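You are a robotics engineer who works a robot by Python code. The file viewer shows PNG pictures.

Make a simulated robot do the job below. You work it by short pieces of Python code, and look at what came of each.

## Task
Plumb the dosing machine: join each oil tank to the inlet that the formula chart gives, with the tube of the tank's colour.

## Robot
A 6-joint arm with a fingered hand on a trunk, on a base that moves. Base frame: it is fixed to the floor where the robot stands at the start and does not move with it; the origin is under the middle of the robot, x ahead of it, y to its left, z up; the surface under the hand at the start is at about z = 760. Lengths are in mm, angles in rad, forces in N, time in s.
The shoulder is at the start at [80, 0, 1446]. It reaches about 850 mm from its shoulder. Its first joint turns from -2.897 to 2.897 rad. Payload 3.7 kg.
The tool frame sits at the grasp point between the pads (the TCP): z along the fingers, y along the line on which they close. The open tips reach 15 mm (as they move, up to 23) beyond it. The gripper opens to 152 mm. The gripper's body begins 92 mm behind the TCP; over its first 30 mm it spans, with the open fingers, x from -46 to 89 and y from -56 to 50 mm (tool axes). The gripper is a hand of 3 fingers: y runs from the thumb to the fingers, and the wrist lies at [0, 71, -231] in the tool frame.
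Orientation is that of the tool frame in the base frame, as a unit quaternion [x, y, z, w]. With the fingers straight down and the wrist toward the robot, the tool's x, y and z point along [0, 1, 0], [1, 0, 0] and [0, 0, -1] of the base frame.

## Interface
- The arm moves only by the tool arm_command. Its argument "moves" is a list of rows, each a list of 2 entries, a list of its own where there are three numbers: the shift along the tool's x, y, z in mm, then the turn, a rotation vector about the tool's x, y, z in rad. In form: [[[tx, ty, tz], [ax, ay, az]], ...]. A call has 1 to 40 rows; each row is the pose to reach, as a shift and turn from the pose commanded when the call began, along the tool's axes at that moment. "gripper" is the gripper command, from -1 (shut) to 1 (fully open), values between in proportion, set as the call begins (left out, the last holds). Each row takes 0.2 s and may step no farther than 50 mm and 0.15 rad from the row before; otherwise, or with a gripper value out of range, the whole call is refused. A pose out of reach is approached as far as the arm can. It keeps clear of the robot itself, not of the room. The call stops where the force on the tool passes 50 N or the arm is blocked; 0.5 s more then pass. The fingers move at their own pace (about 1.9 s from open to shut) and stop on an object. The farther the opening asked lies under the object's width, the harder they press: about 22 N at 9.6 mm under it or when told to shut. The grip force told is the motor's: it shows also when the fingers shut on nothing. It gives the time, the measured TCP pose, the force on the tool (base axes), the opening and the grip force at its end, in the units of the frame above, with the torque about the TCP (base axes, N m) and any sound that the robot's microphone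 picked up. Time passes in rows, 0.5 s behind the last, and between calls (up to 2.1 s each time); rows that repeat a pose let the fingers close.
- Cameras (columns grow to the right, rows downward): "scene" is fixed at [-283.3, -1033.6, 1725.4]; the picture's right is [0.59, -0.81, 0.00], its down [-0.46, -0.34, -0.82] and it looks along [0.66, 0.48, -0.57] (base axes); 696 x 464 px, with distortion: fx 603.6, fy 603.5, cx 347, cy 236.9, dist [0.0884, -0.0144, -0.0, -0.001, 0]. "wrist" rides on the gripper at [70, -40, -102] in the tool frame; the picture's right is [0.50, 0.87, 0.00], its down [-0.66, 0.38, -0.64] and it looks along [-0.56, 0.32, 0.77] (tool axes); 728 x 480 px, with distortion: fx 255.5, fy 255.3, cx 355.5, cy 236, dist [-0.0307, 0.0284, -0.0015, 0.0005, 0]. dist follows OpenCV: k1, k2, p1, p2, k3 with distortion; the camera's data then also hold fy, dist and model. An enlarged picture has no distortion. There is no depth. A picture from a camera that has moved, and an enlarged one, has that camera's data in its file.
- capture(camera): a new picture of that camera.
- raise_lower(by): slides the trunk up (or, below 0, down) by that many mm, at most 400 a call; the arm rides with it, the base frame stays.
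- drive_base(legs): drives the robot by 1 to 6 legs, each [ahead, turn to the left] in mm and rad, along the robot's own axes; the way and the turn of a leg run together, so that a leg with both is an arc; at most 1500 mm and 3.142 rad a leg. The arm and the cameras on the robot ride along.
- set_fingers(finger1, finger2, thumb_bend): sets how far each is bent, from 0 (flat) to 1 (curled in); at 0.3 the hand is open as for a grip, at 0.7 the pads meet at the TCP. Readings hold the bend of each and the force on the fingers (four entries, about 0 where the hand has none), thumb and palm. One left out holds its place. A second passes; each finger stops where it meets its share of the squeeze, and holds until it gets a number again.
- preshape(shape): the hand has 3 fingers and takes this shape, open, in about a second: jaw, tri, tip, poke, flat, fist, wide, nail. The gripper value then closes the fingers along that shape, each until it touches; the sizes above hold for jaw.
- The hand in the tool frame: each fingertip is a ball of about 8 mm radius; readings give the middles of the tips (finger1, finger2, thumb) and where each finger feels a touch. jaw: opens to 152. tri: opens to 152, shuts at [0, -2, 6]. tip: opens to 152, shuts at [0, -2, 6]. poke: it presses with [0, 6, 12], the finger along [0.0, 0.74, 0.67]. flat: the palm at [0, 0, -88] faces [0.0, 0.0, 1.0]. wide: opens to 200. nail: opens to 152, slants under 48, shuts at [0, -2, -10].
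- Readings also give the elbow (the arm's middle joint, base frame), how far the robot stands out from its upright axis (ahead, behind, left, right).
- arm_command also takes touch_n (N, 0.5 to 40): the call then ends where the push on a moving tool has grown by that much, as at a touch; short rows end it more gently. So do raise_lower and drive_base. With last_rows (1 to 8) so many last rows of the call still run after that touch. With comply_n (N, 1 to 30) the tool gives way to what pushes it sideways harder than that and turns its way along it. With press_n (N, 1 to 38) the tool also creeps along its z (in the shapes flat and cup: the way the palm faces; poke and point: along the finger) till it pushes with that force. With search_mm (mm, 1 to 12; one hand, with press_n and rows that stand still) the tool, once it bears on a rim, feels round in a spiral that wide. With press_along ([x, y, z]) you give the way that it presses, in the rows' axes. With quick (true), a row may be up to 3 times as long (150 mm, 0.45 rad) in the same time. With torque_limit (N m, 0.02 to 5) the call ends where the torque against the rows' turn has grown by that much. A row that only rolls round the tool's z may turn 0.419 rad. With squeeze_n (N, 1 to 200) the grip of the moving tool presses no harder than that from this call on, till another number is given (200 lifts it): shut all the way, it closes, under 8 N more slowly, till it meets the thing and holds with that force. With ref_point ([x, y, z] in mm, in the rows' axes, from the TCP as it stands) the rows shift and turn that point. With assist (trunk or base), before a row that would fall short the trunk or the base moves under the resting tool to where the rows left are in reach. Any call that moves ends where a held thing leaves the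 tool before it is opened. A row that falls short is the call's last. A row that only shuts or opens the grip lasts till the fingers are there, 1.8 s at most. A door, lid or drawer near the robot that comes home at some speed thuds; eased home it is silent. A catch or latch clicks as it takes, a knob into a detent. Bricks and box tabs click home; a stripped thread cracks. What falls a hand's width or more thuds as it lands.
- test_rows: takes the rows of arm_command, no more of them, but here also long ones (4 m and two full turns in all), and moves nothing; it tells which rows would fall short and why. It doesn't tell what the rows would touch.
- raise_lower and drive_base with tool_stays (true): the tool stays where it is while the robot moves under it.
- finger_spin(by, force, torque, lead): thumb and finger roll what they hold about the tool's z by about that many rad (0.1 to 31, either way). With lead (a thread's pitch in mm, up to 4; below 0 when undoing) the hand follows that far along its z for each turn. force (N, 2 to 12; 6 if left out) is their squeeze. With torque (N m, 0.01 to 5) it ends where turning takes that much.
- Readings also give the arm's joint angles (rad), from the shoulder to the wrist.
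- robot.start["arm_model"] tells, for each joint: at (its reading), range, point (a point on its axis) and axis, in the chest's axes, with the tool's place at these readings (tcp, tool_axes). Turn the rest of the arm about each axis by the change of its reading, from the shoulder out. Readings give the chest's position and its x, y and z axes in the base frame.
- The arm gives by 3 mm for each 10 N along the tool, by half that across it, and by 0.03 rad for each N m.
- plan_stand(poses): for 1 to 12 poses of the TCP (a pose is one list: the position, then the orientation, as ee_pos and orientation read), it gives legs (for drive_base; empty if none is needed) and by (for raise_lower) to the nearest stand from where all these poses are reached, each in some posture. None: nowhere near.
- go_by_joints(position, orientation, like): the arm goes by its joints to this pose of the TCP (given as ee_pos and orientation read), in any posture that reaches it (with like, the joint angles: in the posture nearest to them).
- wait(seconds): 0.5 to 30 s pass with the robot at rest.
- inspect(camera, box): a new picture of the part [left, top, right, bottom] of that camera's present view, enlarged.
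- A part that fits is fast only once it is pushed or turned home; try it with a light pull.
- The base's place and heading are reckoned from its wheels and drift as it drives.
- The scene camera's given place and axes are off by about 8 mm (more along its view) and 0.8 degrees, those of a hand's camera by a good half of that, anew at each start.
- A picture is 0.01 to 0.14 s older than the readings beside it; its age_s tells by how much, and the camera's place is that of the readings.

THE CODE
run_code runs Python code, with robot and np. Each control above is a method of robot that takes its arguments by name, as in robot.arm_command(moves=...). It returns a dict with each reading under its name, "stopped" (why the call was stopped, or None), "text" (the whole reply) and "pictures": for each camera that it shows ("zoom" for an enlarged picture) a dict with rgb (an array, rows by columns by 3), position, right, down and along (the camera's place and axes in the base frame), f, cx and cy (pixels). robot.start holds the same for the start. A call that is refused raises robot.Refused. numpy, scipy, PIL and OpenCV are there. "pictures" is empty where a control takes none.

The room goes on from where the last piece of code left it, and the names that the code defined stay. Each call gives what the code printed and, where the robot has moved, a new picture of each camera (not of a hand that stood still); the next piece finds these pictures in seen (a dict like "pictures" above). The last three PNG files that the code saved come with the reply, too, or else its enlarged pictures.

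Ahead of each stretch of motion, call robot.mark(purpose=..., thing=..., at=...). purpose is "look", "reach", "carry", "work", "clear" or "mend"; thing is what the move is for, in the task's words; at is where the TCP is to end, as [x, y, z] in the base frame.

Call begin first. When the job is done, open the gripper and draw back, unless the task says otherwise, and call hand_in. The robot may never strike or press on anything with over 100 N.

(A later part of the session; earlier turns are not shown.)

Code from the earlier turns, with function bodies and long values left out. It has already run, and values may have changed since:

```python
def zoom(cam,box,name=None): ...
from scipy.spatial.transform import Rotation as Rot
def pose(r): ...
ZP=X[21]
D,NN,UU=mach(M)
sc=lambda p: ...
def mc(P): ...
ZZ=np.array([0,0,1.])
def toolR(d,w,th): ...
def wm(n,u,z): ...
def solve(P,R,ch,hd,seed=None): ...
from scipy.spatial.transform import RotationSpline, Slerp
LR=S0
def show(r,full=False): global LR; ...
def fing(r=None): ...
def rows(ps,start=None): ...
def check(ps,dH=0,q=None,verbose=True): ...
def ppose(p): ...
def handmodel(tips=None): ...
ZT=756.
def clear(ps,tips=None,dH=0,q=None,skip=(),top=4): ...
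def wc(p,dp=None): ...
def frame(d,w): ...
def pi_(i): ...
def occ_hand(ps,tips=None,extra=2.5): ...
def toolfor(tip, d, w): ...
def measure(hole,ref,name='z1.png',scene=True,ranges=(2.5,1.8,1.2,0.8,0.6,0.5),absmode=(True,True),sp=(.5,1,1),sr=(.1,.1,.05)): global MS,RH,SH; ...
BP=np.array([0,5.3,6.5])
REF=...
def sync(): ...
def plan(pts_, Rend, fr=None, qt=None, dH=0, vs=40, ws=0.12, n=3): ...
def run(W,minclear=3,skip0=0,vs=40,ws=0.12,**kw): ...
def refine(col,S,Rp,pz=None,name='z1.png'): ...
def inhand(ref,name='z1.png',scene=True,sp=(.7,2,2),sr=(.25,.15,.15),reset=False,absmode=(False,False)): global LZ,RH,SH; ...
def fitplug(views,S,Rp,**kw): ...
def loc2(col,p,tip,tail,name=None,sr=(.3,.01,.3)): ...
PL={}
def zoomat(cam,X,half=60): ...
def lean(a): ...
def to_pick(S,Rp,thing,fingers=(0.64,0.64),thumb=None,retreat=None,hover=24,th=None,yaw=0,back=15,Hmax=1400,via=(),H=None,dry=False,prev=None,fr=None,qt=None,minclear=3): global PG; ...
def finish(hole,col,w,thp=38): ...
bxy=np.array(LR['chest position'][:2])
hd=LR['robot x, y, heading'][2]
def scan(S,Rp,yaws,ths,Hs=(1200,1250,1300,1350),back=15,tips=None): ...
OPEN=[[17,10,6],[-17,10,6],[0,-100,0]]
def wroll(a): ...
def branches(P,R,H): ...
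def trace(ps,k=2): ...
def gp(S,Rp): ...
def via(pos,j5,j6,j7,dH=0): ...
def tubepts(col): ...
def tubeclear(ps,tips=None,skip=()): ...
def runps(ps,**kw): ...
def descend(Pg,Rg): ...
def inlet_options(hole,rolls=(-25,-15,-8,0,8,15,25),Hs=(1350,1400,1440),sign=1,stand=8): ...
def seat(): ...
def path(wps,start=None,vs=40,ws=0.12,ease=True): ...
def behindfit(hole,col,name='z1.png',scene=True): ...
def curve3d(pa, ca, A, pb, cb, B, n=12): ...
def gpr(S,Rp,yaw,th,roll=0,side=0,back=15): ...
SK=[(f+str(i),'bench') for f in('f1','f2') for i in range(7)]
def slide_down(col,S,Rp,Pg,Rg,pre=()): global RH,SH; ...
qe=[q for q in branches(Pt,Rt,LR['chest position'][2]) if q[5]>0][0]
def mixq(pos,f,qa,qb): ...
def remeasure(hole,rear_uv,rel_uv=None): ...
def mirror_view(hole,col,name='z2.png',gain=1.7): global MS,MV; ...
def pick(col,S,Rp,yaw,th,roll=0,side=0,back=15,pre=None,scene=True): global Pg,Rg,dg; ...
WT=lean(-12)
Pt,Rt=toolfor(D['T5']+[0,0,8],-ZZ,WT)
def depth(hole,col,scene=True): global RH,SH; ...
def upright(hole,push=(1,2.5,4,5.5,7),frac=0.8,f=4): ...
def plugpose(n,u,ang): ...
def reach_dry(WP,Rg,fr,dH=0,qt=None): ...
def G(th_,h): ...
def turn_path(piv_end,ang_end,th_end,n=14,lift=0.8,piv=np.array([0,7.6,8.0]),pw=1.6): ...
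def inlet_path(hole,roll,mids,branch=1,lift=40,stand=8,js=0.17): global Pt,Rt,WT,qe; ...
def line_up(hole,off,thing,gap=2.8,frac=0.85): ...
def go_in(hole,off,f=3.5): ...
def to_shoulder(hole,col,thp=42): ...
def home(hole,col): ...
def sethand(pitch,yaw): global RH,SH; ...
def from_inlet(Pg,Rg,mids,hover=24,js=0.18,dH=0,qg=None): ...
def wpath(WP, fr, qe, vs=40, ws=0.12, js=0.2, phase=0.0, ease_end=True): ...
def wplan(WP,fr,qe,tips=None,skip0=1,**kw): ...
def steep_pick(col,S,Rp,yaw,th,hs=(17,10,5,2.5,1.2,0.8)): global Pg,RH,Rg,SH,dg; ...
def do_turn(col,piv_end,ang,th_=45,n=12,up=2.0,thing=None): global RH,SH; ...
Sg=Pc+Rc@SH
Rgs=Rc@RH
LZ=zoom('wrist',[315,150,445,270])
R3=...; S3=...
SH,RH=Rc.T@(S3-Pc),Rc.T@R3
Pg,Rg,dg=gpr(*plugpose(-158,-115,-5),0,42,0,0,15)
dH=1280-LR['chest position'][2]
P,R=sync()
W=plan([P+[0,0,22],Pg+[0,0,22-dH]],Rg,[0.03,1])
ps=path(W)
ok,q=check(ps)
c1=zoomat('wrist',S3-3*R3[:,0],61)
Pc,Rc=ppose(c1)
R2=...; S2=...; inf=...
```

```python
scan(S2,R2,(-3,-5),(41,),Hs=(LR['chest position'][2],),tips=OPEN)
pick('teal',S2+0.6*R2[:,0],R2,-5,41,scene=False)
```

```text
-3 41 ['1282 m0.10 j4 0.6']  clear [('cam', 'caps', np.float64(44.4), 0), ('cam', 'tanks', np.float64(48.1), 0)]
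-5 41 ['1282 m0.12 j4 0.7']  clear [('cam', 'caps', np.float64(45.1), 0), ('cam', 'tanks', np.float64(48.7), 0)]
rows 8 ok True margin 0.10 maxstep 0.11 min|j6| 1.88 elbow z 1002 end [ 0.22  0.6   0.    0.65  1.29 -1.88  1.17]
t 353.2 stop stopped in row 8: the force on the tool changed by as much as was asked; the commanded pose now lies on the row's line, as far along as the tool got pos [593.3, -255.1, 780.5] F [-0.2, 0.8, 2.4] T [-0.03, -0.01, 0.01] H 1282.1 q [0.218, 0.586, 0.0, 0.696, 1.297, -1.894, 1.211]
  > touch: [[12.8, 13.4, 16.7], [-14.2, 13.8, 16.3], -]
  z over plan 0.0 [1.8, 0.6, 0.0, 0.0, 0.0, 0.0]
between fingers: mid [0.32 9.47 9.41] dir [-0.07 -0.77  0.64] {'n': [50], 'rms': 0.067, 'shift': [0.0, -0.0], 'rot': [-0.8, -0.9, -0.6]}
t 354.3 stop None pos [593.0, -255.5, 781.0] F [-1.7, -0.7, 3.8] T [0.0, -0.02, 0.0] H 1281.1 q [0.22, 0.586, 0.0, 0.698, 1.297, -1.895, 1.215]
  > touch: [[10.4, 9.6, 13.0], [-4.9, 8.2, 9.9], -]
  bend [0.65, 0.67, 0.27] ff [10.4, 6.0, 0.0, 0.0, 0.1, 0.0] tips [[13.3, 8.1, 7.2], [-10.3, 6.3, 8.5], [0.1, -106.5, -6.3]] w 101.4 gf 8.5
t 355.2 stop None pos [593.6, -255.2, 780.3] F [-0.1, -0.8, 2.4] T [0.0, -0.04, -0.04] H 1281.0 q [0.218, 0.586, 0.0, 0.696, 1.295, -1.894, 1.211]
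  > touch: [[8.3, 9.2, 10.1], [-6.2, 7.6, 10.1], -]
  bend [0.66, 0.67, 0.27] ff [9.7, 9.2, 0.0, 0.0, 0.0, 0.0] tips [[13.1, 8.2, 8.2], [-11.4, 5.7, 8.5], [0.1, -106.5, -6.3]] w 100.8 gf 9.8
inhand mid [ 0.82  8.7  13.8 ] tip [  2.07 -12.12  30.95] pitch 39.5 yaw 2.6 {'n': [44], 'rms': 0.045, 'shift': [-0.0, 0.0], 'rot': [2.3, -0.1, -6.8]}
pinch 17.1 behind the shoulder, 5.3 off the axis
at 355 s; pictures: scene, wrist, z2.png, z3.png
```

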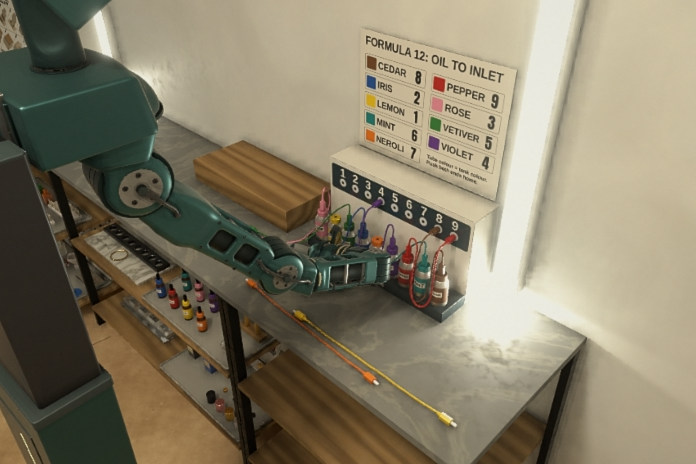

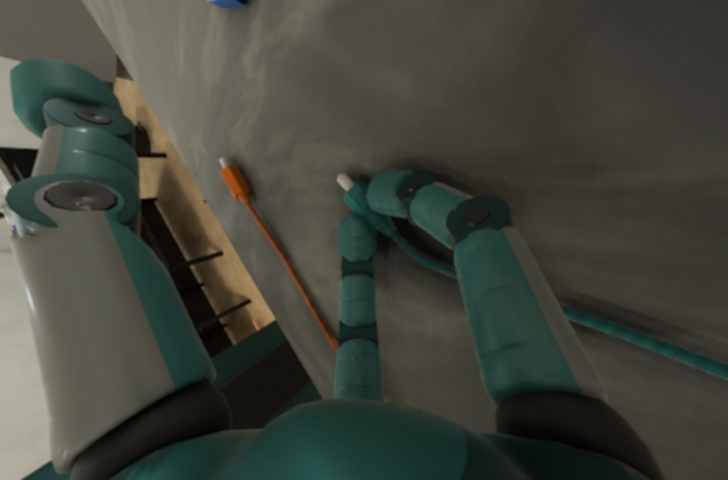

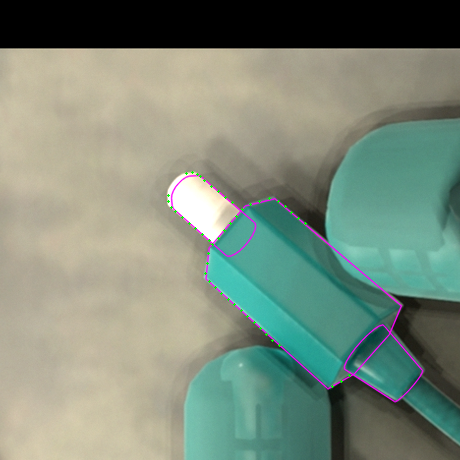

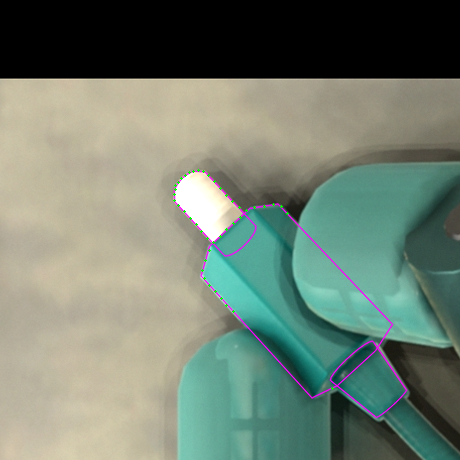

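```python
robot.mark(purpose='carry',thing='teal tube plug to inlet 6',at=(D['I5']-35*NN).tolist())
show(robot.raise_lower(by=145));fing()
inhand(REF['teal'],name='z3.png',scene=False);seat()
inlet_options('I5',rolls=(-25,0,5,10,15,20),Hs=(LR['chest position'][2],),sign=1)
```

```text
t 357.6 stop None pos [594.3, -254.8, 925.3] F [-0.2, 0.3, 0.2] T [0.01, 0.04, 0.01] H 1426.7 q [0.218, 0.585, 0.0, 0.702, 1.297, -1.894, 1.215]
  > touch: [[8.3, 8.4, 10.1], [-5.7, 7.7, 10.2], -]
  bend [0.66, 0.68, 0.27] ff [7.5, 7.2, 0.1, 0.1, 0.0, 0.0] tips [[13.1, 8.2, 8.2], [-9.6, 5.4, 7.6], [0.1, -106.5, -6.3]] w 101.2 gf 7.9
inhand mid [ 1.45  8.54 13.22] tip [  2.02 -12.81  29.73] pitch 37.7 yaw 1.2 {'n': [43], 'rms': 0.05, 'shift': [0.0, -0.0], 'rot': [1.8, -1.7, 1.5]}
pinch 16.9 behind the shoulder, 5.3 off the axis
1426.7 -25 m0.28 [-0.05  0.3   0.    1.28  2.58  0.25  0.13] thumb over top 7 n 104
1426.7 0 m0.30 [ 0.12  0.3   0.    1.33  0.43 -0.3   2.7 ] thumb over top 16 n 104
1426.7 5 m0.37 [ 0.15  0.3   0.    1.32  0.59 -0.32  2.63] thumb over top 16 n 104
1426.7 10 m0.44 [ 0.19  0.31  0.    1.3   0.74 -0.34  2.56] thumb over top 15 n 104
1426.7 15 m0.50 [ 0.22  0.32  0.    1.28  0.89 -0.36  2.5 ] thumb over top 14 n 104
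1426.7 20 m0.56 [ 0.25  0.33  0.    1.24  1.02 -0.38  2.44] thumb over top 12 n 104
at 358 s; pictures: scene, wrist, z3.png
```

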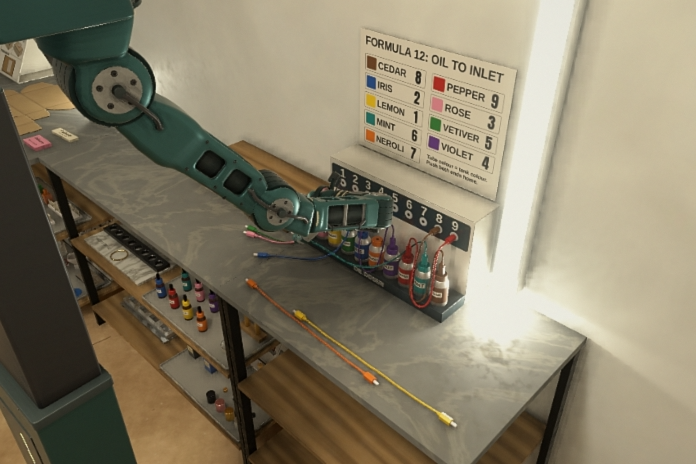

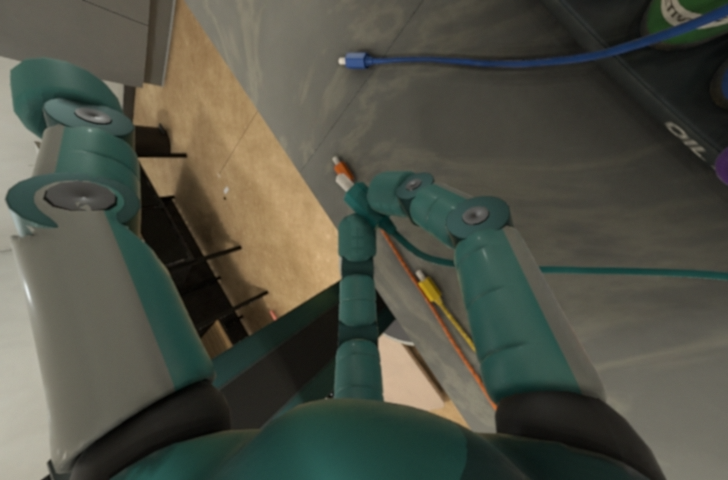

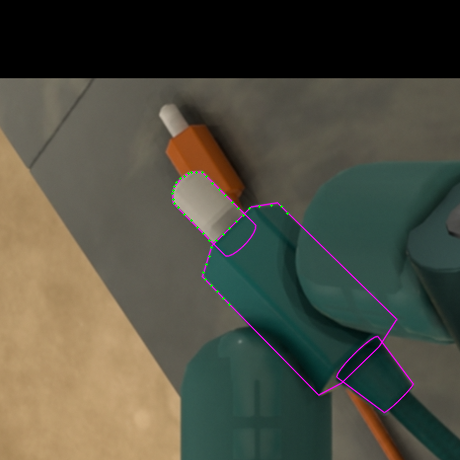

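```python
def vis(hole,roll,stand=5):
    Pt,Rt=toolfor(D[hole]-stand*NN,NN,wroll(roll));o=np.array(sc(seen['scene'])['position']);X=D[hole]-(stand+2)*NN;v=(X-o)/np.linalg.norm(X-o);out=[]
    for nm,c,rad in handmodel():
        p=Pt+Rt@c
        if (p-X)@v<0: out.append((round(float(np.linalg.norm(np.cross(p-o,v))-rad),1),nm))
    return sorted(out)[:2]
for r_ in (-25,-10,0,5,10,15,20): print(r_,vis('I5',r_))
def inlet_plan(hole,roll,mids,branch=1,stand=7,lift=0):
    global WT,Pt,Rt,qe
    WT=wroll(roll);Pt,Rt=toolfor(D[hole]-stand*NN,NN,WT);P,R=sync();Hc=LR['chest position'][2]
    qe=[q for q in branches(Pt,Rt,Hc) if q[5]*branch>0][0]
    WP=([P+[0,0,lift]] if lift else [])+[wm(n_,u_,ZT+h_) for n_,u_,h_,f in mids]+[Pt-42*NN+[0,0,27],Pt-8*NN+[0,0,4],Pt]
    FR=([0.04] if lift else [])+[m[3] for m in mids]+[0.92,0.995,1]
    ps,c=wplan(WP,FR,qe,skip0=2 if lift else 0)
    Rn=toolR(NN,WT,np.radians(42));Pn=D[hole]-38*NN-Rn@BP
    print('press pose',end=' ');pp=[(Pt+(Pn-Pt)*s,Slerp([0,1],Rot.from_matrix([Rt,Rn]))(s).as_matrix()) for s in (0.25,0.5,0.75,1)]+[(Pn+12*NN,Rn)];check(pp,q=qe);clear(pp[-2:],q=qe)
    return ps,c
ps,c=inlet_plan('I5',3,[(-110,-10,215,0.55)],branch=-1)
```

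```text
-25 [(1.9, 'f15'), (2.4, 'f14')]
-10 [(3.2, 'f15'), (4.3, 'f14')]
0 [(5.5, 'f15'), (5.9, 'f16')]
5 [(6.6, 'f16'), (6.8, 'f15')]
10 [(7.4, 'f16'), (8.0, 'f11')]
15 [(1.7, 'body'), (7.8, 'f10')]
20 [(-7.3, 'body'), (7.4, 'f10')]
phase 0 rows 20 j6 near 0 [-0.31 -0.31] margin 0.14 every row is in reach
[[-157, -98, 168], [-156, -93, 172], [-154, -85, 178], [-151, -76, 185], [-147, -67, 191], [-142, -58, 197], [-137, -49, 202], [-131, -40, 207], [-125, -30, 210], [-118, -21, 213], [-111, -11, 215], [-102, -1, 216], [-89, 11, 217], [-73, 22, 217], [-53, 33, 218], [-29, 42, 218], [-4, 44, 211], [10, 44, 201], [18, 44, 194], [25, 44, 191], [25, 44, 191]]
  clear [('th6', 'mach', np.float64(17.7), 19), ('th5', 'mach', np.float64(18.0), 19), ('th4', 'mach', np.float64(20.8), 19), ('th3', 'mach', np.float64(25.4), 19)]
press pose rows 5 ok True margin 0.39 maxstep 0.10 min|j6| 0.16 elbow z 1107 end [ 0.13  0.31  0.    1.22  0.87 -0.16  2.32]
  clear [('th5', 'mach', np.float64(15.8), 0), ('th6', 'mach', np.float64(16.2), 0), ('f26', 'mach', np.float64(17.4), 1), ('th4', 'mach', np.float64(17.9), 0)]
at 358 s; pictures: scene, wrist
```

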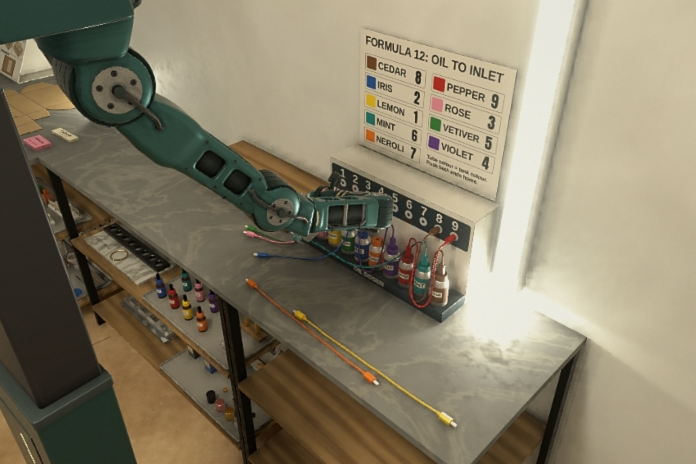

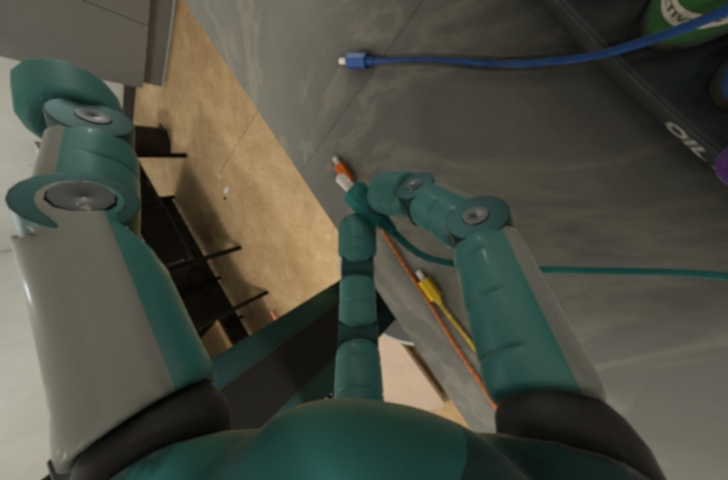

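```python
ps,c=inlet_plan('I5',7,[(-110,-10,215,0.55)],branch=-1)
assert ps and c>8
runps(ps);fing()
off=measure('I5',REF['teal'])
```

```text
phase 0 rows 20 j6 near 0 [-0.33 -0.32] margin 0.14 every row is in reach
[[-157, -98, 168], [-156, -92, 173], [-153, -85, 179], [-150, -76, 185], [-146, -67, 191], [-142, -58, 197], [-137, -48, 202], [-131, -39, 207], [-124, -29, 211], [-117, -20, 213], [-110, -10, 215], [-100, 1, 216], [-88, 12, 217], [-72, 24, 217], [-52, 34, 218], [-28, 43, 218], [-3, 45, 211], [10, 45, 201], [18, 45, 194], [25, 45, 191], [25, 45, 191]]
  clear [('th6', 'mach', np.float64(17.4), 19), ('th5', 'mach', np.float64(17.7), 19), ('th4', 'mach', np.float64(20.5), 19), ('th3', 'mach', np.float64(25.0), 19)]
press pose rows 5 ok True margin 0.45 maxstep 0.10 min|j6| 0.18 elbow z 1108 end [ 0.15  0.32  0.    1.21  1.01 -0.18  2.24]
  clear [('th5', 'mach', np.float64(15.3), 0), ('th6', 'mach', np.float64(15.7), 0), ('th4', 'mach', np.float64(17.4), 0), ('f26', 'mach', np.float64(17.4), 1)]
Traceback (most recent call last):
  File "code187", line 3, in <module>
    runps(ps);fing()
    ~~~~~^^^^
  File "code86", line 3, in runps
    return show(robot.arm_command(moves=rows(ps),**kw))
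                ~~~~~~~~~~~~~~~~~^^^^^^^^^^^^^^^^^^^^^
Refused: row 1 steps farther than a row can; nothing moved
at 358 s; pictures: scene, wrist
```

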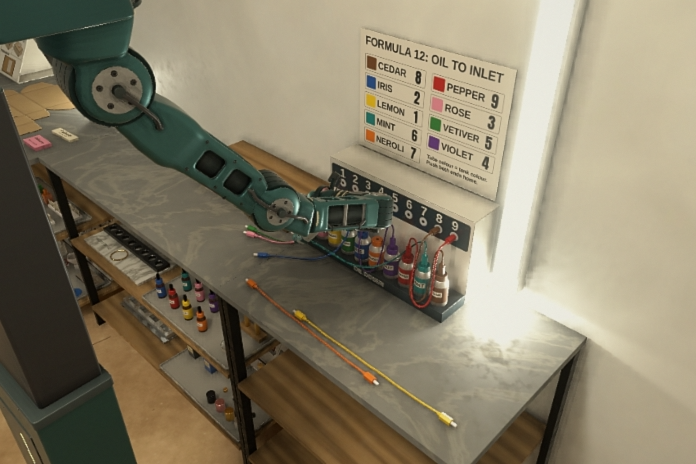

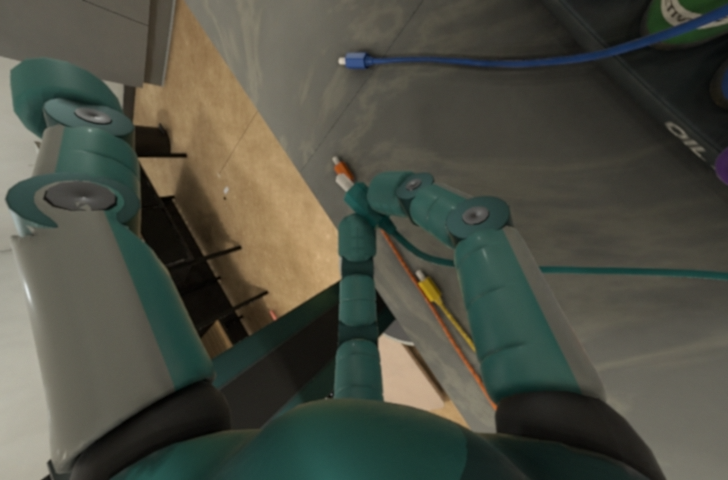

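```python
WP=[wm(-110,-10,ZT+215),Pt-42*NN+[0,0,27],Pt-8*NN+[0,0,4],Pt];FR=[0.55,0.92,0.995,1]
ps,qs=wpath(WP,FR,qe);print(LR['joint angles']);print(qs[:5].round(2))
P,R=pose(LR);pp=[(P,R)]+ps;print([round(Rot.from_matrix(b[1]@a[1].T).magnitude(),3) for a,b in zip(pp[:-1],pp[1:])])
```

```text
[0.218, 0.585, 0.0, 0.702, 1.297, -1.894, 1.215]
[[ 0.23  0.42  0.    1.07  1.28 -1.87  1.23]
 [ 0.23  0.33  0.    1.26  1.26 -1.81  1.28]
 [ 0.24  0.25  0.    1.43  1.23 -1.74  1.34]
 [ 0.24  0.2   0.    1.55  1.2  -1.66  1.41]
 [ 0.25  0.15  0.    1.65  1.16 -1.57  1.49]]
[0.199, 0.111, 0.118, 0.118, 0.118, 0.118, 0.118, 0.118, 0.118, 0.118, 0.118, 0.118, 0.118, 0.118, 0.118, 0.118, 0.091, 0.04, 0.022, 0.013]
at 358 s; pictures: none, as the robot has not moved
```

```python
W=plan(WP,Rt,FR,qt=qe);ps=path(W);ok,q=check(ps);c=clear(ps);trace(ps);print(robot.test_rows(moves=rows(ps))['text'].split('\n')[0])
assert ok and c>8 and abs(q[6]-qe[6])<0.2
runps(ps);fing()
off=measure('I5',REF['teal'])
```

```text
rows 19 ok True margin 0.14 maxstep 0.18 min|j6| 0.32 elbow z 1104 end [ 0.17  0.31  0.    1.3   0.66 -0.32  2.59]
  clear [('th6', 'mach', np.float64(17.6), 18), ('th5', 'mach', np.float64(17.8), 18), ('th4', 'mach', np.float64(20.6), 18), ('th3', 'mach', np.float64(25.1), 18)]
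[[-156, -94, 171], [-150, -75, 185], [-141, -56, 198], [-129, -37, 208], [-115, -17, 214], [-97, 4, 216], [-68, 26, 218], [-31, 42, 218], [8, 45, 205], [25, 45, 191], [25, 45, 191]]
every row is in reach
t 361.8 stop None pos [751.9, -426.0, 951.0] F [-0.6, -0.9, -0.7] T [-0.01, 0.03, -0.01] H 1426.7 q [0.162, 0.305, 0.0, 1.312, 0.654, -0.316, 2.599]
  > touch: [[7.9, 9.2, 10.6], [-4.9, 7.9, 10.3], -]
  bend [0.66, 0.68, 0.27] ff [7.1, 6.7, 0.0, 0.0, 0.0, 0.0] tips [[13.1, 8.2, 8.2], [-9.6, 5.4, 7.6], [0.1, -106.5, -6.3]] w 101.1 gf 7.1
inhand tip [  2.28 -12.63  30.06] pitch 37.8 yaw 1.7 {'n': [42, 25], 'rms': 0.052, 'shift': [-0.0, 0.0, -0.53, 1.72], 'rot': [2.5, 0.1, -0.5]} hole w 0.77 r 3.43 s 0.76 r 3.45
  hole-tip (n,u,z) wrist+pose [ 6.7   0.96 -0.9 ]
  hole-tip (n,u,z) two views  [ 6.55  0.77 -1.27] skew [0.2, 0.2] [0.2, 0.2]
  plug dir (n,u,z) [1.   0.01 0.  ] pose [ 751.77 -425.07  951.56] [751.9, -426.0, 951.0]
at 362 s; pictures: scene, wrist, z1.png
```

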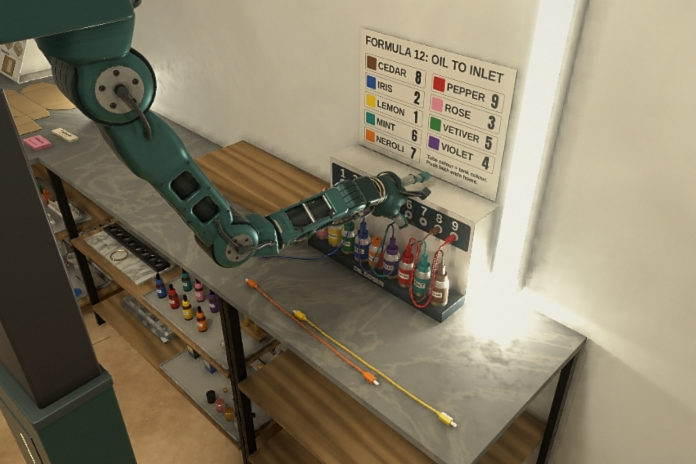

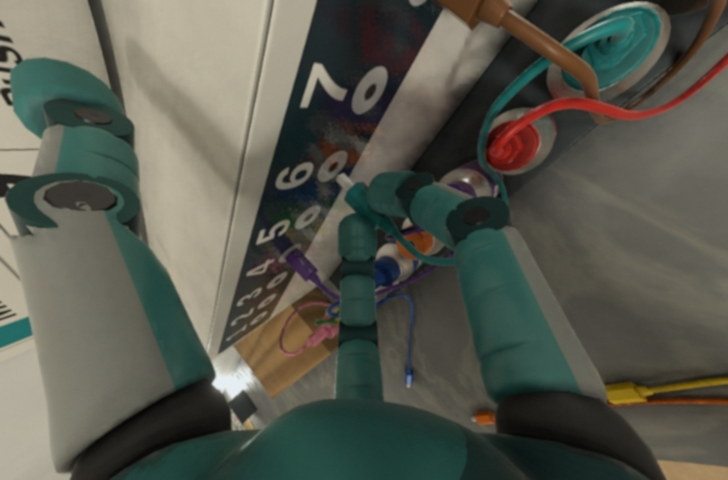

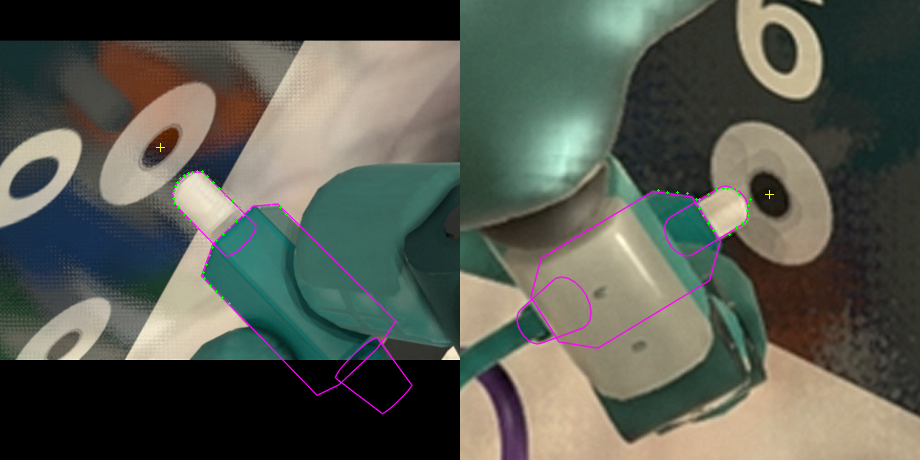

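```python
robot.mark(purpose='work',thing='teal tube plug into inlet 6',at=(MS['P']+off+7*NN).tolist())
go_in('I5',off,f=4)
```

```text
t 364.2 stop stopped in row 9: the force on the tool changed by as much as was asked; the commanded pose now lies on the row's line, as far along as the tool got pos [764.8, -429.0, 949.8] F [0.4, 0.6, -0.7] T [0.0, -0.01, 0.0] H 1426.7 q [0.159, 0.349, 0.0, 1.243, 0.698, -0.293, 2.552]
  > touch: [[8.4, 9.7, 9.9], [-4.5, 7.7, 8.9], -]
  bend [0.66, 0.68, 0.27] ff [6.9, 6.4, 0.0, 0.0, 0.0, 0.0] tips [[13.1, 8.2, 8.2], [-9.6, 5.4, 7.6], [0.1, -106.5, -6.3]] w 101.1 gf 6.6
moved 5.011349407630384 deep by the arm
at 364 s; pictures: scene, wrist, z1.png, z2.png
```

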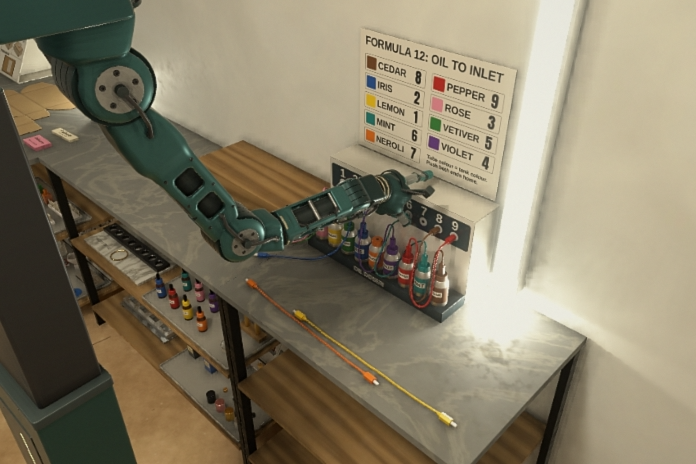

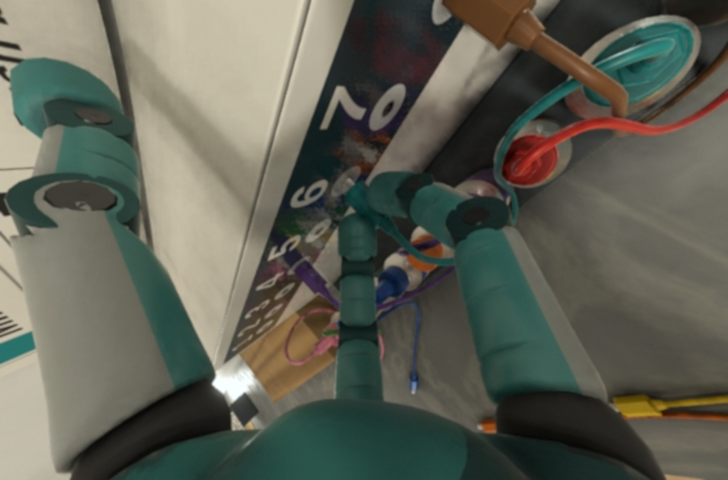

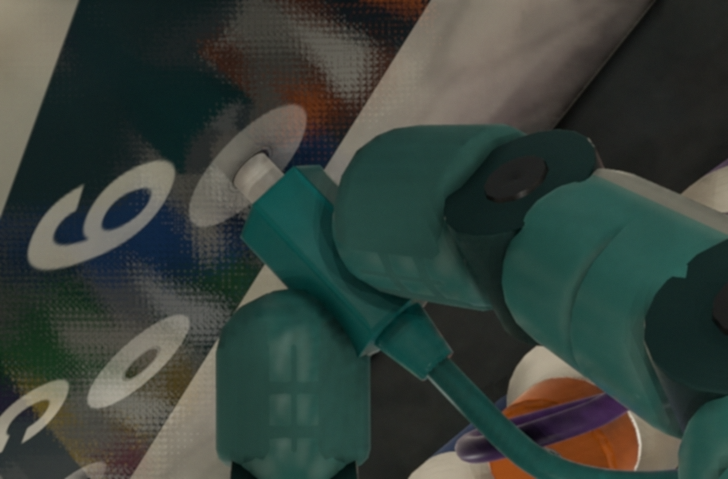

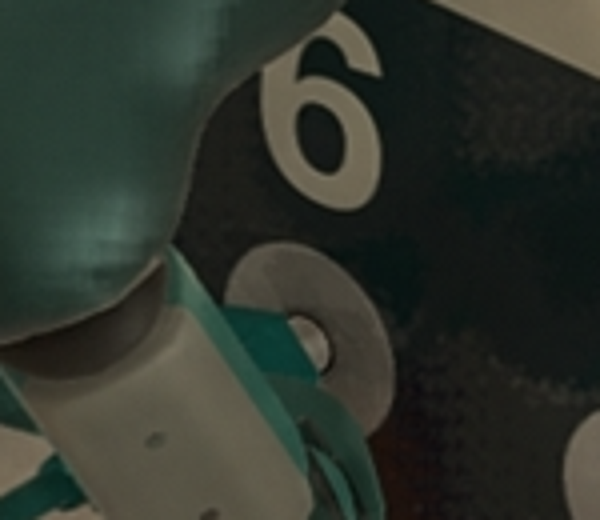

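```python
to_shoulder('I5','teal')
```

```text
t 365.1 stop None pos [764.8, -428.9, 949.6] F [-0.5, 0.0, 1.2] T [0.01, 0.02, 0.01] H 1426.7 q [0.159, 0.347, 0.0, 1.243, 0.7, -0.293, 2.55]
shoulder-hole [-7.97  0.46 -1.43] moved in hand [0.11 0.31 0.57] dir [1.   0.02 0.02] {'n': [40], 'rms': 0.074, 'shift': [-0.0, 0.0], 'rot': [1.8, -1.0, -0.2]}
rows 2 ok True margin 0.56 maxstep 0.16 min|j6| 0.19 elbow z 1107 end [ 0.16  0.27  0.    1.27  0.96 -0.19  2.29]
  clear [('th5', 'mach', np.float64(13.0), 2), ('th6', 'mach', np.float64(13.4), 1), ('th4', 'mach', np.float64(15.1), 1), ('f16', 'plugT5', np.float64(17.3), 1)]
t 366.1 stop None pos [749.7, -425.3, 939.5] F [0.0, -0.1, -0.7] T [-0.01, -0.05, -0.02] H 1426.7 q [0.154, 0.278, 0.0, 1.271, 0.92, -0.202, 2.33]
t 367.2 stop None pos [749.5, -425.7, 939.4] F [0.4, 0.9, -0.9] T [0.02, 0.03, 0.0] H 1426.7 q [0.155, 0.278, 0.0, 1.269, 0.92, -0.202, 2.332]
  > touch: [[7.1, -1.0, 8.6], -, -]
  bend [0.71, 0.72, 0.27] ff [0.4, 0.1, 0.0, 0.0, 0.0, 0.0] tips [[7.9, 5.4, 0.5], [-6.9, 3.7, 0.7], [0.1, -106.5, -6.3]] w 96.7 gf 0.0
at 367 s; pictures: scene, wrist, z1.png, z2.png, z3.png
```

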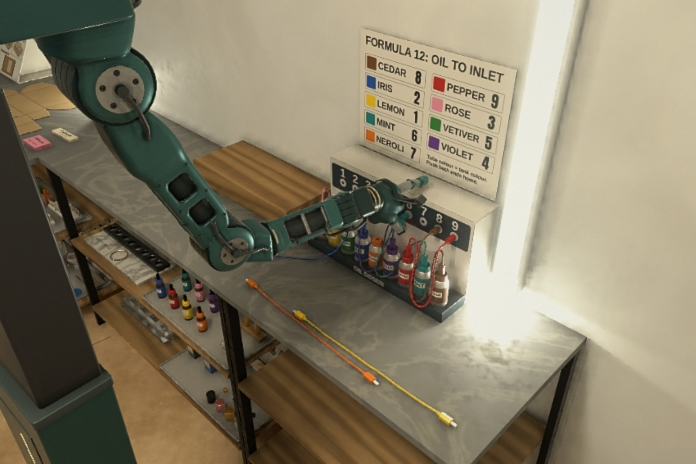

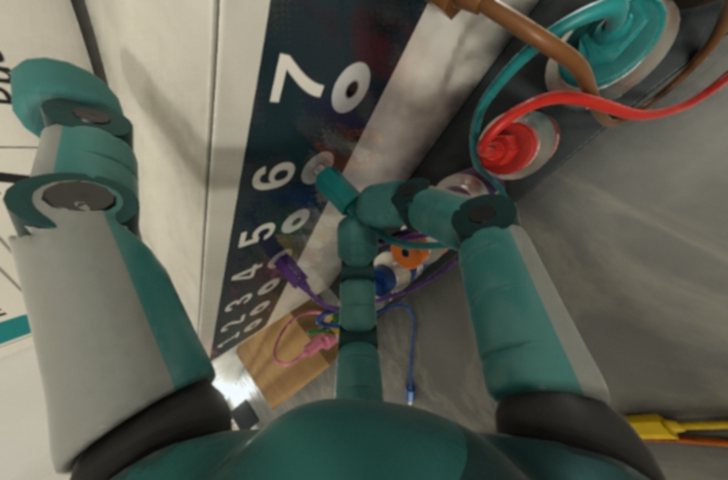

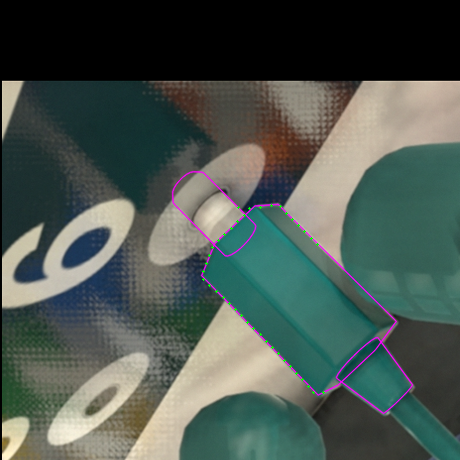

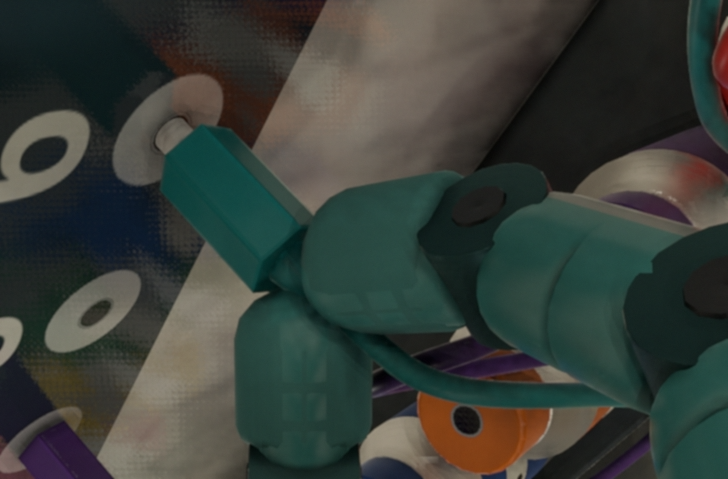

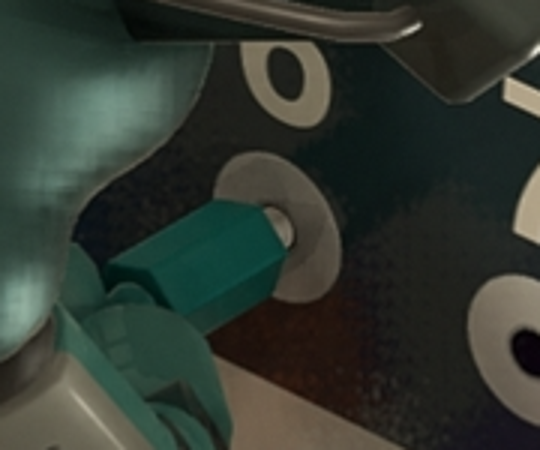

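```python
home('I5','teal')
pz0=zoom('scene',[220,205,400,325],'z1.png')
```

```text
t 369.7 stop stopped in row 10: the force on the tool changed by as much as was asked; the commanded pose now lies on the row's line, as far along as the tool got pos [758.8, -425.9, 934.7] F [-5.8, 1.5, -0.7] T [0.01, 0.0, 0.02] H 1426.0 q [0.15, 0.323, 0.0, 1.182, 1.058, -0.188, 2.19]
  > touch: [[4.6, -0.1, 7.6], [-3.7, -1.3, 5.9], -]
  > heard: snap
went 9.3
  bend [0.72, 0.73, 0.2] ff [4.3, 8.0, 0.1, 0.0, 0.1, 0.0] tips [[6.9, 4.4, -0.9], [-5.0, 3.4, -1.4], [0.2, -105.1, -3.1]] w 94.6 gf 6.9
t 370.9 stop stopped in row 3: the held thing left the tool; the commanded pose is now the measured one pos [755.7, -427.2, 935.4] F [2.4, -0.7, 0.2] T [0.02, -0.02, 0.04] H 1425.7 q [0.154, 0.302, 0.0, 1.223, 0.991, -0.195, 2.258]
['T0', 'T2', 'T3', 'T7', 'T8', 'I7', 'T6', 'I8', 'T5', 'I3', 'I5']
at 371 s; pictures: scene, wrist, z2.png, z3.png, z1.png
```

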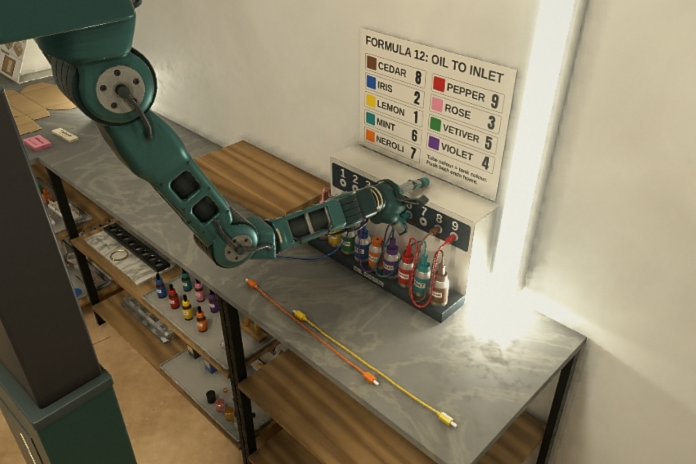

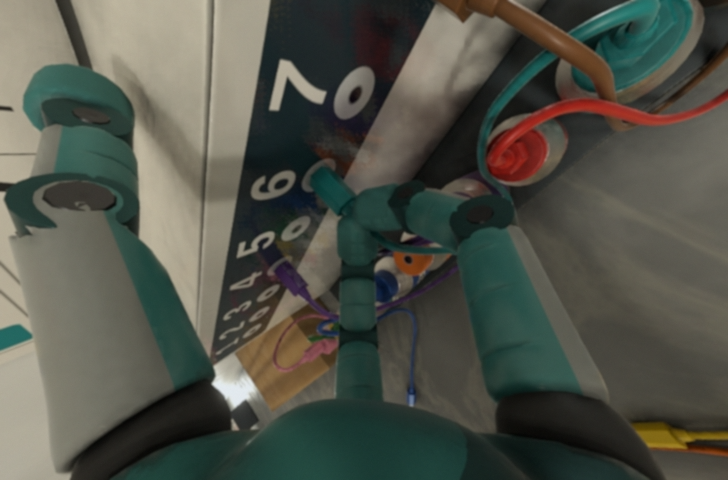

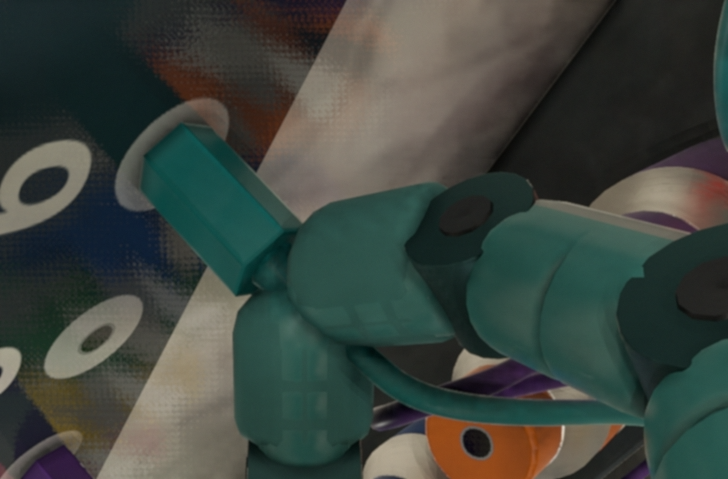

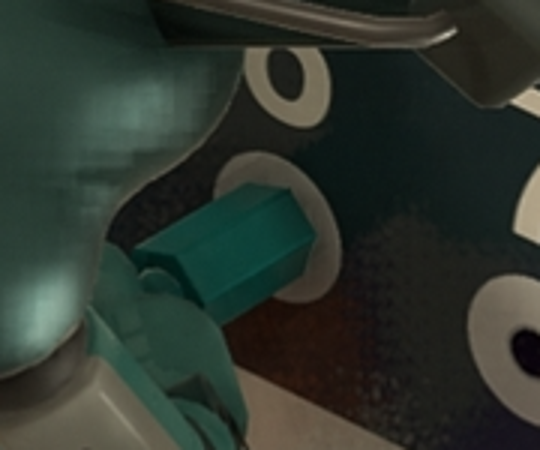

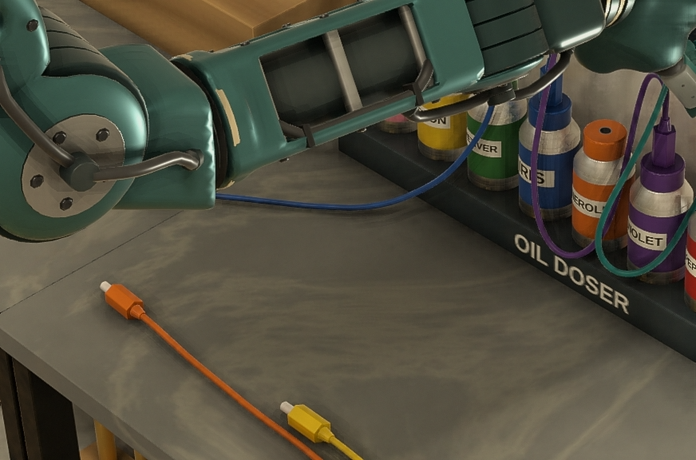

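```python
So,Ro,pzo=loc2('orange',pz0,(102,283),(147,320),name='z1.png',sr=(.04,.01,.3));PL['orangeL']=(So,Ro,pzo)
scan(So,Ro,(0,),(40,),Hs=(1340,1370,1390,1410),tips=OPEN)
P,R=sync()
to_pick(So,Ro,'orange tube plug',retreat=-14*NN+[0,0,32],th=np.radians(40),H=1375,dry=True,via=[wm(-110,-15,ZT+205)])
```

```text
orange S [ 522.33 -136.36  766.51] m [-245.78 -207.5   766.51] dir n,u 0.043 -0.999 {'n': [69], 'rms': 0.092, 'shift': [-0.0, 0.0], 'rot': [-0.3, -0.2, 1.3]}
0 40 ['1340 m0.51 j4 1.2', '1370 m0.53 j4 1.1', '1390 m0.55 j4 0.9', '1410 m0.56 j4 0.7']  clear [('body', 'bench', np.float64(60.0), 0), ('th6', 'bench', np.float64(76.3), 0)]
rows 17 ok True margin 0.50 maxstep 0.21 min|j6| 0.36 elbow z 1089 end [ 0.03  0.1   0.    1.2   1.41 -1.49  1.31]
  clear [('th6', 'mach', np.float64(20.5), 1), ('th5', 'mach', np.float64(24.1), 1), ('th4', 'mach', np.float64(29.6), 0), ('f16', 'plugI5', np.float64(34.9), 0)]
H 1375 dH -50.700000000000045 at grasp
rows 1 ok True margin 0.53 maxstep 0.15 min|j6| 1.48 elbow z 1042 end [ 0.03  0.14  0.    1.04  1.42 -1.48  1.19]
  clear [('body', 'bench', np.float64(60.0), 1), ('th6', 'bench', np.float64(81.6), 1), ('th5', 'bench', np.float64(82.3), 1), ('th4', 'bench', np.float64(85.4), 1), ('th3', 'bench', np.float64(90.1), 1)]
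at 371 s; pictures: z1.png
```

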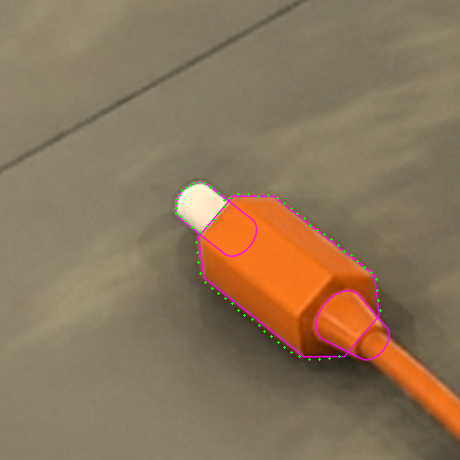

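```python
Hc=LR['chest position'][2];scan(So,Ro,(0,),(36,38,40),Hs=(Hc,),tips=OPEN)
sethand(37,0);Pt,Rt=toolfor(D['T4']+[0,0,8],-ZZ,lean(0));print(solve(Pt-[0,0,20],Rt,np.r_[bxy,Hc],hd))
Pg,Rg,dg=gpr(So,Ro,0,38);q=solve(Pg-[0,0,3],Rg,np.r_[bxy,Hc],hd)
assert q is not None and q[3]>0.5
to_pick(So,Ro,'orange tube plug',retreat=-14*NN+[0,0,32],th=np.radians(38),H=Hc,via=[wm(-110,-15,ZT+205)],prev='teal tube plug in inlet 6')
S2,R2=refine('orange',So,Ro,pzo)
```

```text
0 36 ['1425 m0.63 j4 0.7']  clear [('body', 'bench', np.float64(65.0), 0), ('th6', 'bench', np.float64(70.7), 0)]
0 38 ['1425 m0.54 j4 0.6']  clear [('body', 'bench', np.float64(62.5), 0), ('th6', 'bench', np.float64(73.5), 0)]
0 40 ['1425 m0.39 j4 0.4']  clear [('body', 'bench', np.float64(60.0), 0), ('th6', 'bench', np.float64(76.3), 0)]
[ 0.    0.35  0.    1.23 -0.   -1.35  0.01]
rows 18 ok True margin 0.51 maxstep 0.24 min|j6| 0.37 elbow z 1091 end [ 0.01  0.19  0.    0.89  1.41 -1.43  1.09]
  clear [('th6', 'mach', np.float64(17.3), 1), ('th5', 'mach', np.float64(20.1), 1), ('th4', 'mach', np.float64(26.9), 1), ('f16', 'plugI5', np.float64(33.1), 0)]
H 1425.7 dH 0.0 at grasp
rows 1 ok True margin 0.58 maxstep 0.27 min|j6| 1.40 elbow z 1108 end [ 0.01  0.28  0.    0.62  1.44 -1.4   0.92]
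  clear [('body', 'bench', np.float64(62.5), 1), ('th6', 'bench', np.float64(78.8), 1), ('th5', 'bench', np.float64(79.8), 1), ('th4', 'bench', np.float64(83.3), 1), ('th3', 'bench', np.float64(88.6), 1)]
t 372.1 stop None pos [753.5, -425.9, 936.2] F [0.0, 0.1, -0.3] T [-0.01, -0.01, 0.02] H 1425.4 q [0.154, 0.298, 0.0, 1.227, 0.986, -0.199, 2.264]
rows 18 ok True margin 0.51 maxstep 0.24 min|j6| 0.37 elbow z 1091 end [ 0.01  0.19  0.    0.89  1.41 -1.43  1.09]
  clear [('th6', 'mach', np.float64(20.6), 1), ('th5', 'mach', np.float64(22.4), 1), ('f26', 'bench', np.float64(24.6), 15)]
t 376.1 stop None pos [520.3, -150.9, 802.2] F [1.1, 0.2, 0.6] T [0.04, 0.0, -0.03] H 1425.4 q [0.007, 0.197, 0.0, 0.876, 1.407, -1.429, 1.093]
  bend [0.64, 0.64, 0.27] ff [0.0, 0.0, 0.0, 0.1, 0.1, 0.0] tips [[16.9, 10.3, 6.4], [-17.3, 10.7, 5.3], [-0.1, -107.2, -6.0]] w 103.5 gf 0.1
refined by [ 0.79 -3.06  0.08] {'n': [54], 'rms': 0.044, 'shift': [0.0, -0.0], 'rot': [-0.7, 0.1, -0.5]}
at 376 s; pictures: scene, wrist, z1.png
```

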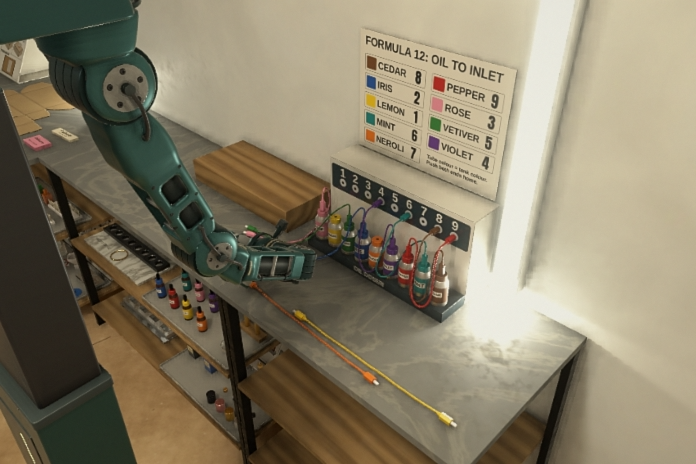

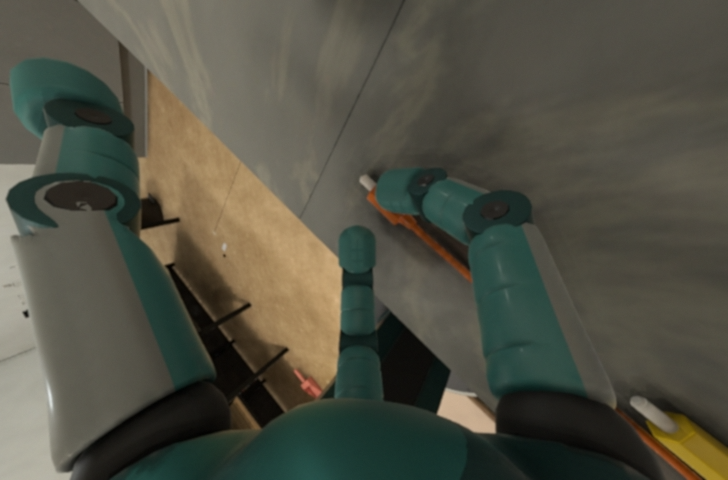

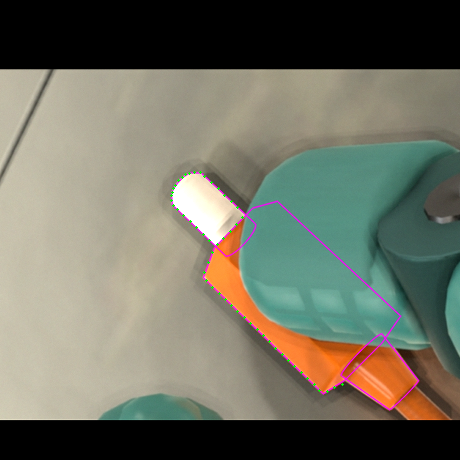

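```python
zoom('wrist',[250,345,370,425],'z1.png')
pick('orange',S2,R2,0,38,scene=False)
```

```text
rows 8 ok True margin 0.52 maxstep 0.08 min|j6| 1.40 elbow z 1099 end [ 0.02  0.31  0.    0.56  1.44 -1.4   0.88]
t 378.2 stop stopped in row 7: the force on the tool changed by as much as was asked; the commanded pose now lies on the row's line, as far along as the tool got pos [521.1, -152.0, 781.3] F [1.0, 0.6, 0.4] T [-0.05, -0.02, -0.01] H 1425.4 q [0.01, 0.279, 0.0, 0.634, 1.436, -1.4, 0.922]
  > touch: [[13.2, 13.1, 16.4], [-13.3, 12.7, 15.9], -]
  z over plan 1.2 [0.8, 0.9, 0.0, 0.0, 0.0, 0.0]
between fingers: mid [0.98 9.09 8.48] dir [-0.02 -0.79  0.62] {'n': [61], 'rms': 0.073, 'shift': [0.0, -0.0], 'rot': [-0.2, 0.3, 0.9]}
t 379.2 stop None pos [520.7, -152.2, 781.3] F [-0.4, 0.0, 1.6] T [0.0, 0.0, 0.03] H 1425.5 q [0.01, 0.278, 0.0, 0.635, 1.436, -1.4, 0.923]
  > touch: [[7.8, 10.1, 11.5], [-8.2, 10.1, 10.6], -]
  bend [0.66, 0.66, 0.27] ff [2.2, 2.7, 0.1, 0.0, 0.0, 0.0] tips [[12.8, 7.2, 6.8], [-12.5, 8.3, 8.4], [-0.1, -107.2, -6.0]] w 101.0 gf 2.1
t 380.1 stop None pos [520.7, -151.8, 780.8] F [0.2, 0.7, 0.7] T [0.01, 0.0, 0.01] H 1425.4 q [0.01, 0.279, 0.0, 0.632, 1.436, -1.4, 0.92]
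  > touch: [[6.7, 9.1, 9.1], [-6.6, 8.8, 9.1], -]
  bend [0.67, 0.67, 0.27] ff [7.5, 7.5, 0.1, 0.0, 0.0, 0.0] tips [[11.5, 6.7, 6.4], [-12.1, 6.6, 6.6], [-0.1, -107.2, -6.0]] w 99.8 gf 7.2
inhand mid [ 0.96  8.21 10.69] tip [  0.87 -13.17  27.18] pitch 37.6 yaw -0.2 {'n': [48], 'rms': 0.055, 'shift': [-0.0, 0.0], 'rot': [-0.2, -0.5, -0.7]}
pinch 16.3 behind the shoulder, 4.3 off the axis
at 380 s; pictures: scene, wrist, z1.png, z2.png, z3.png
```

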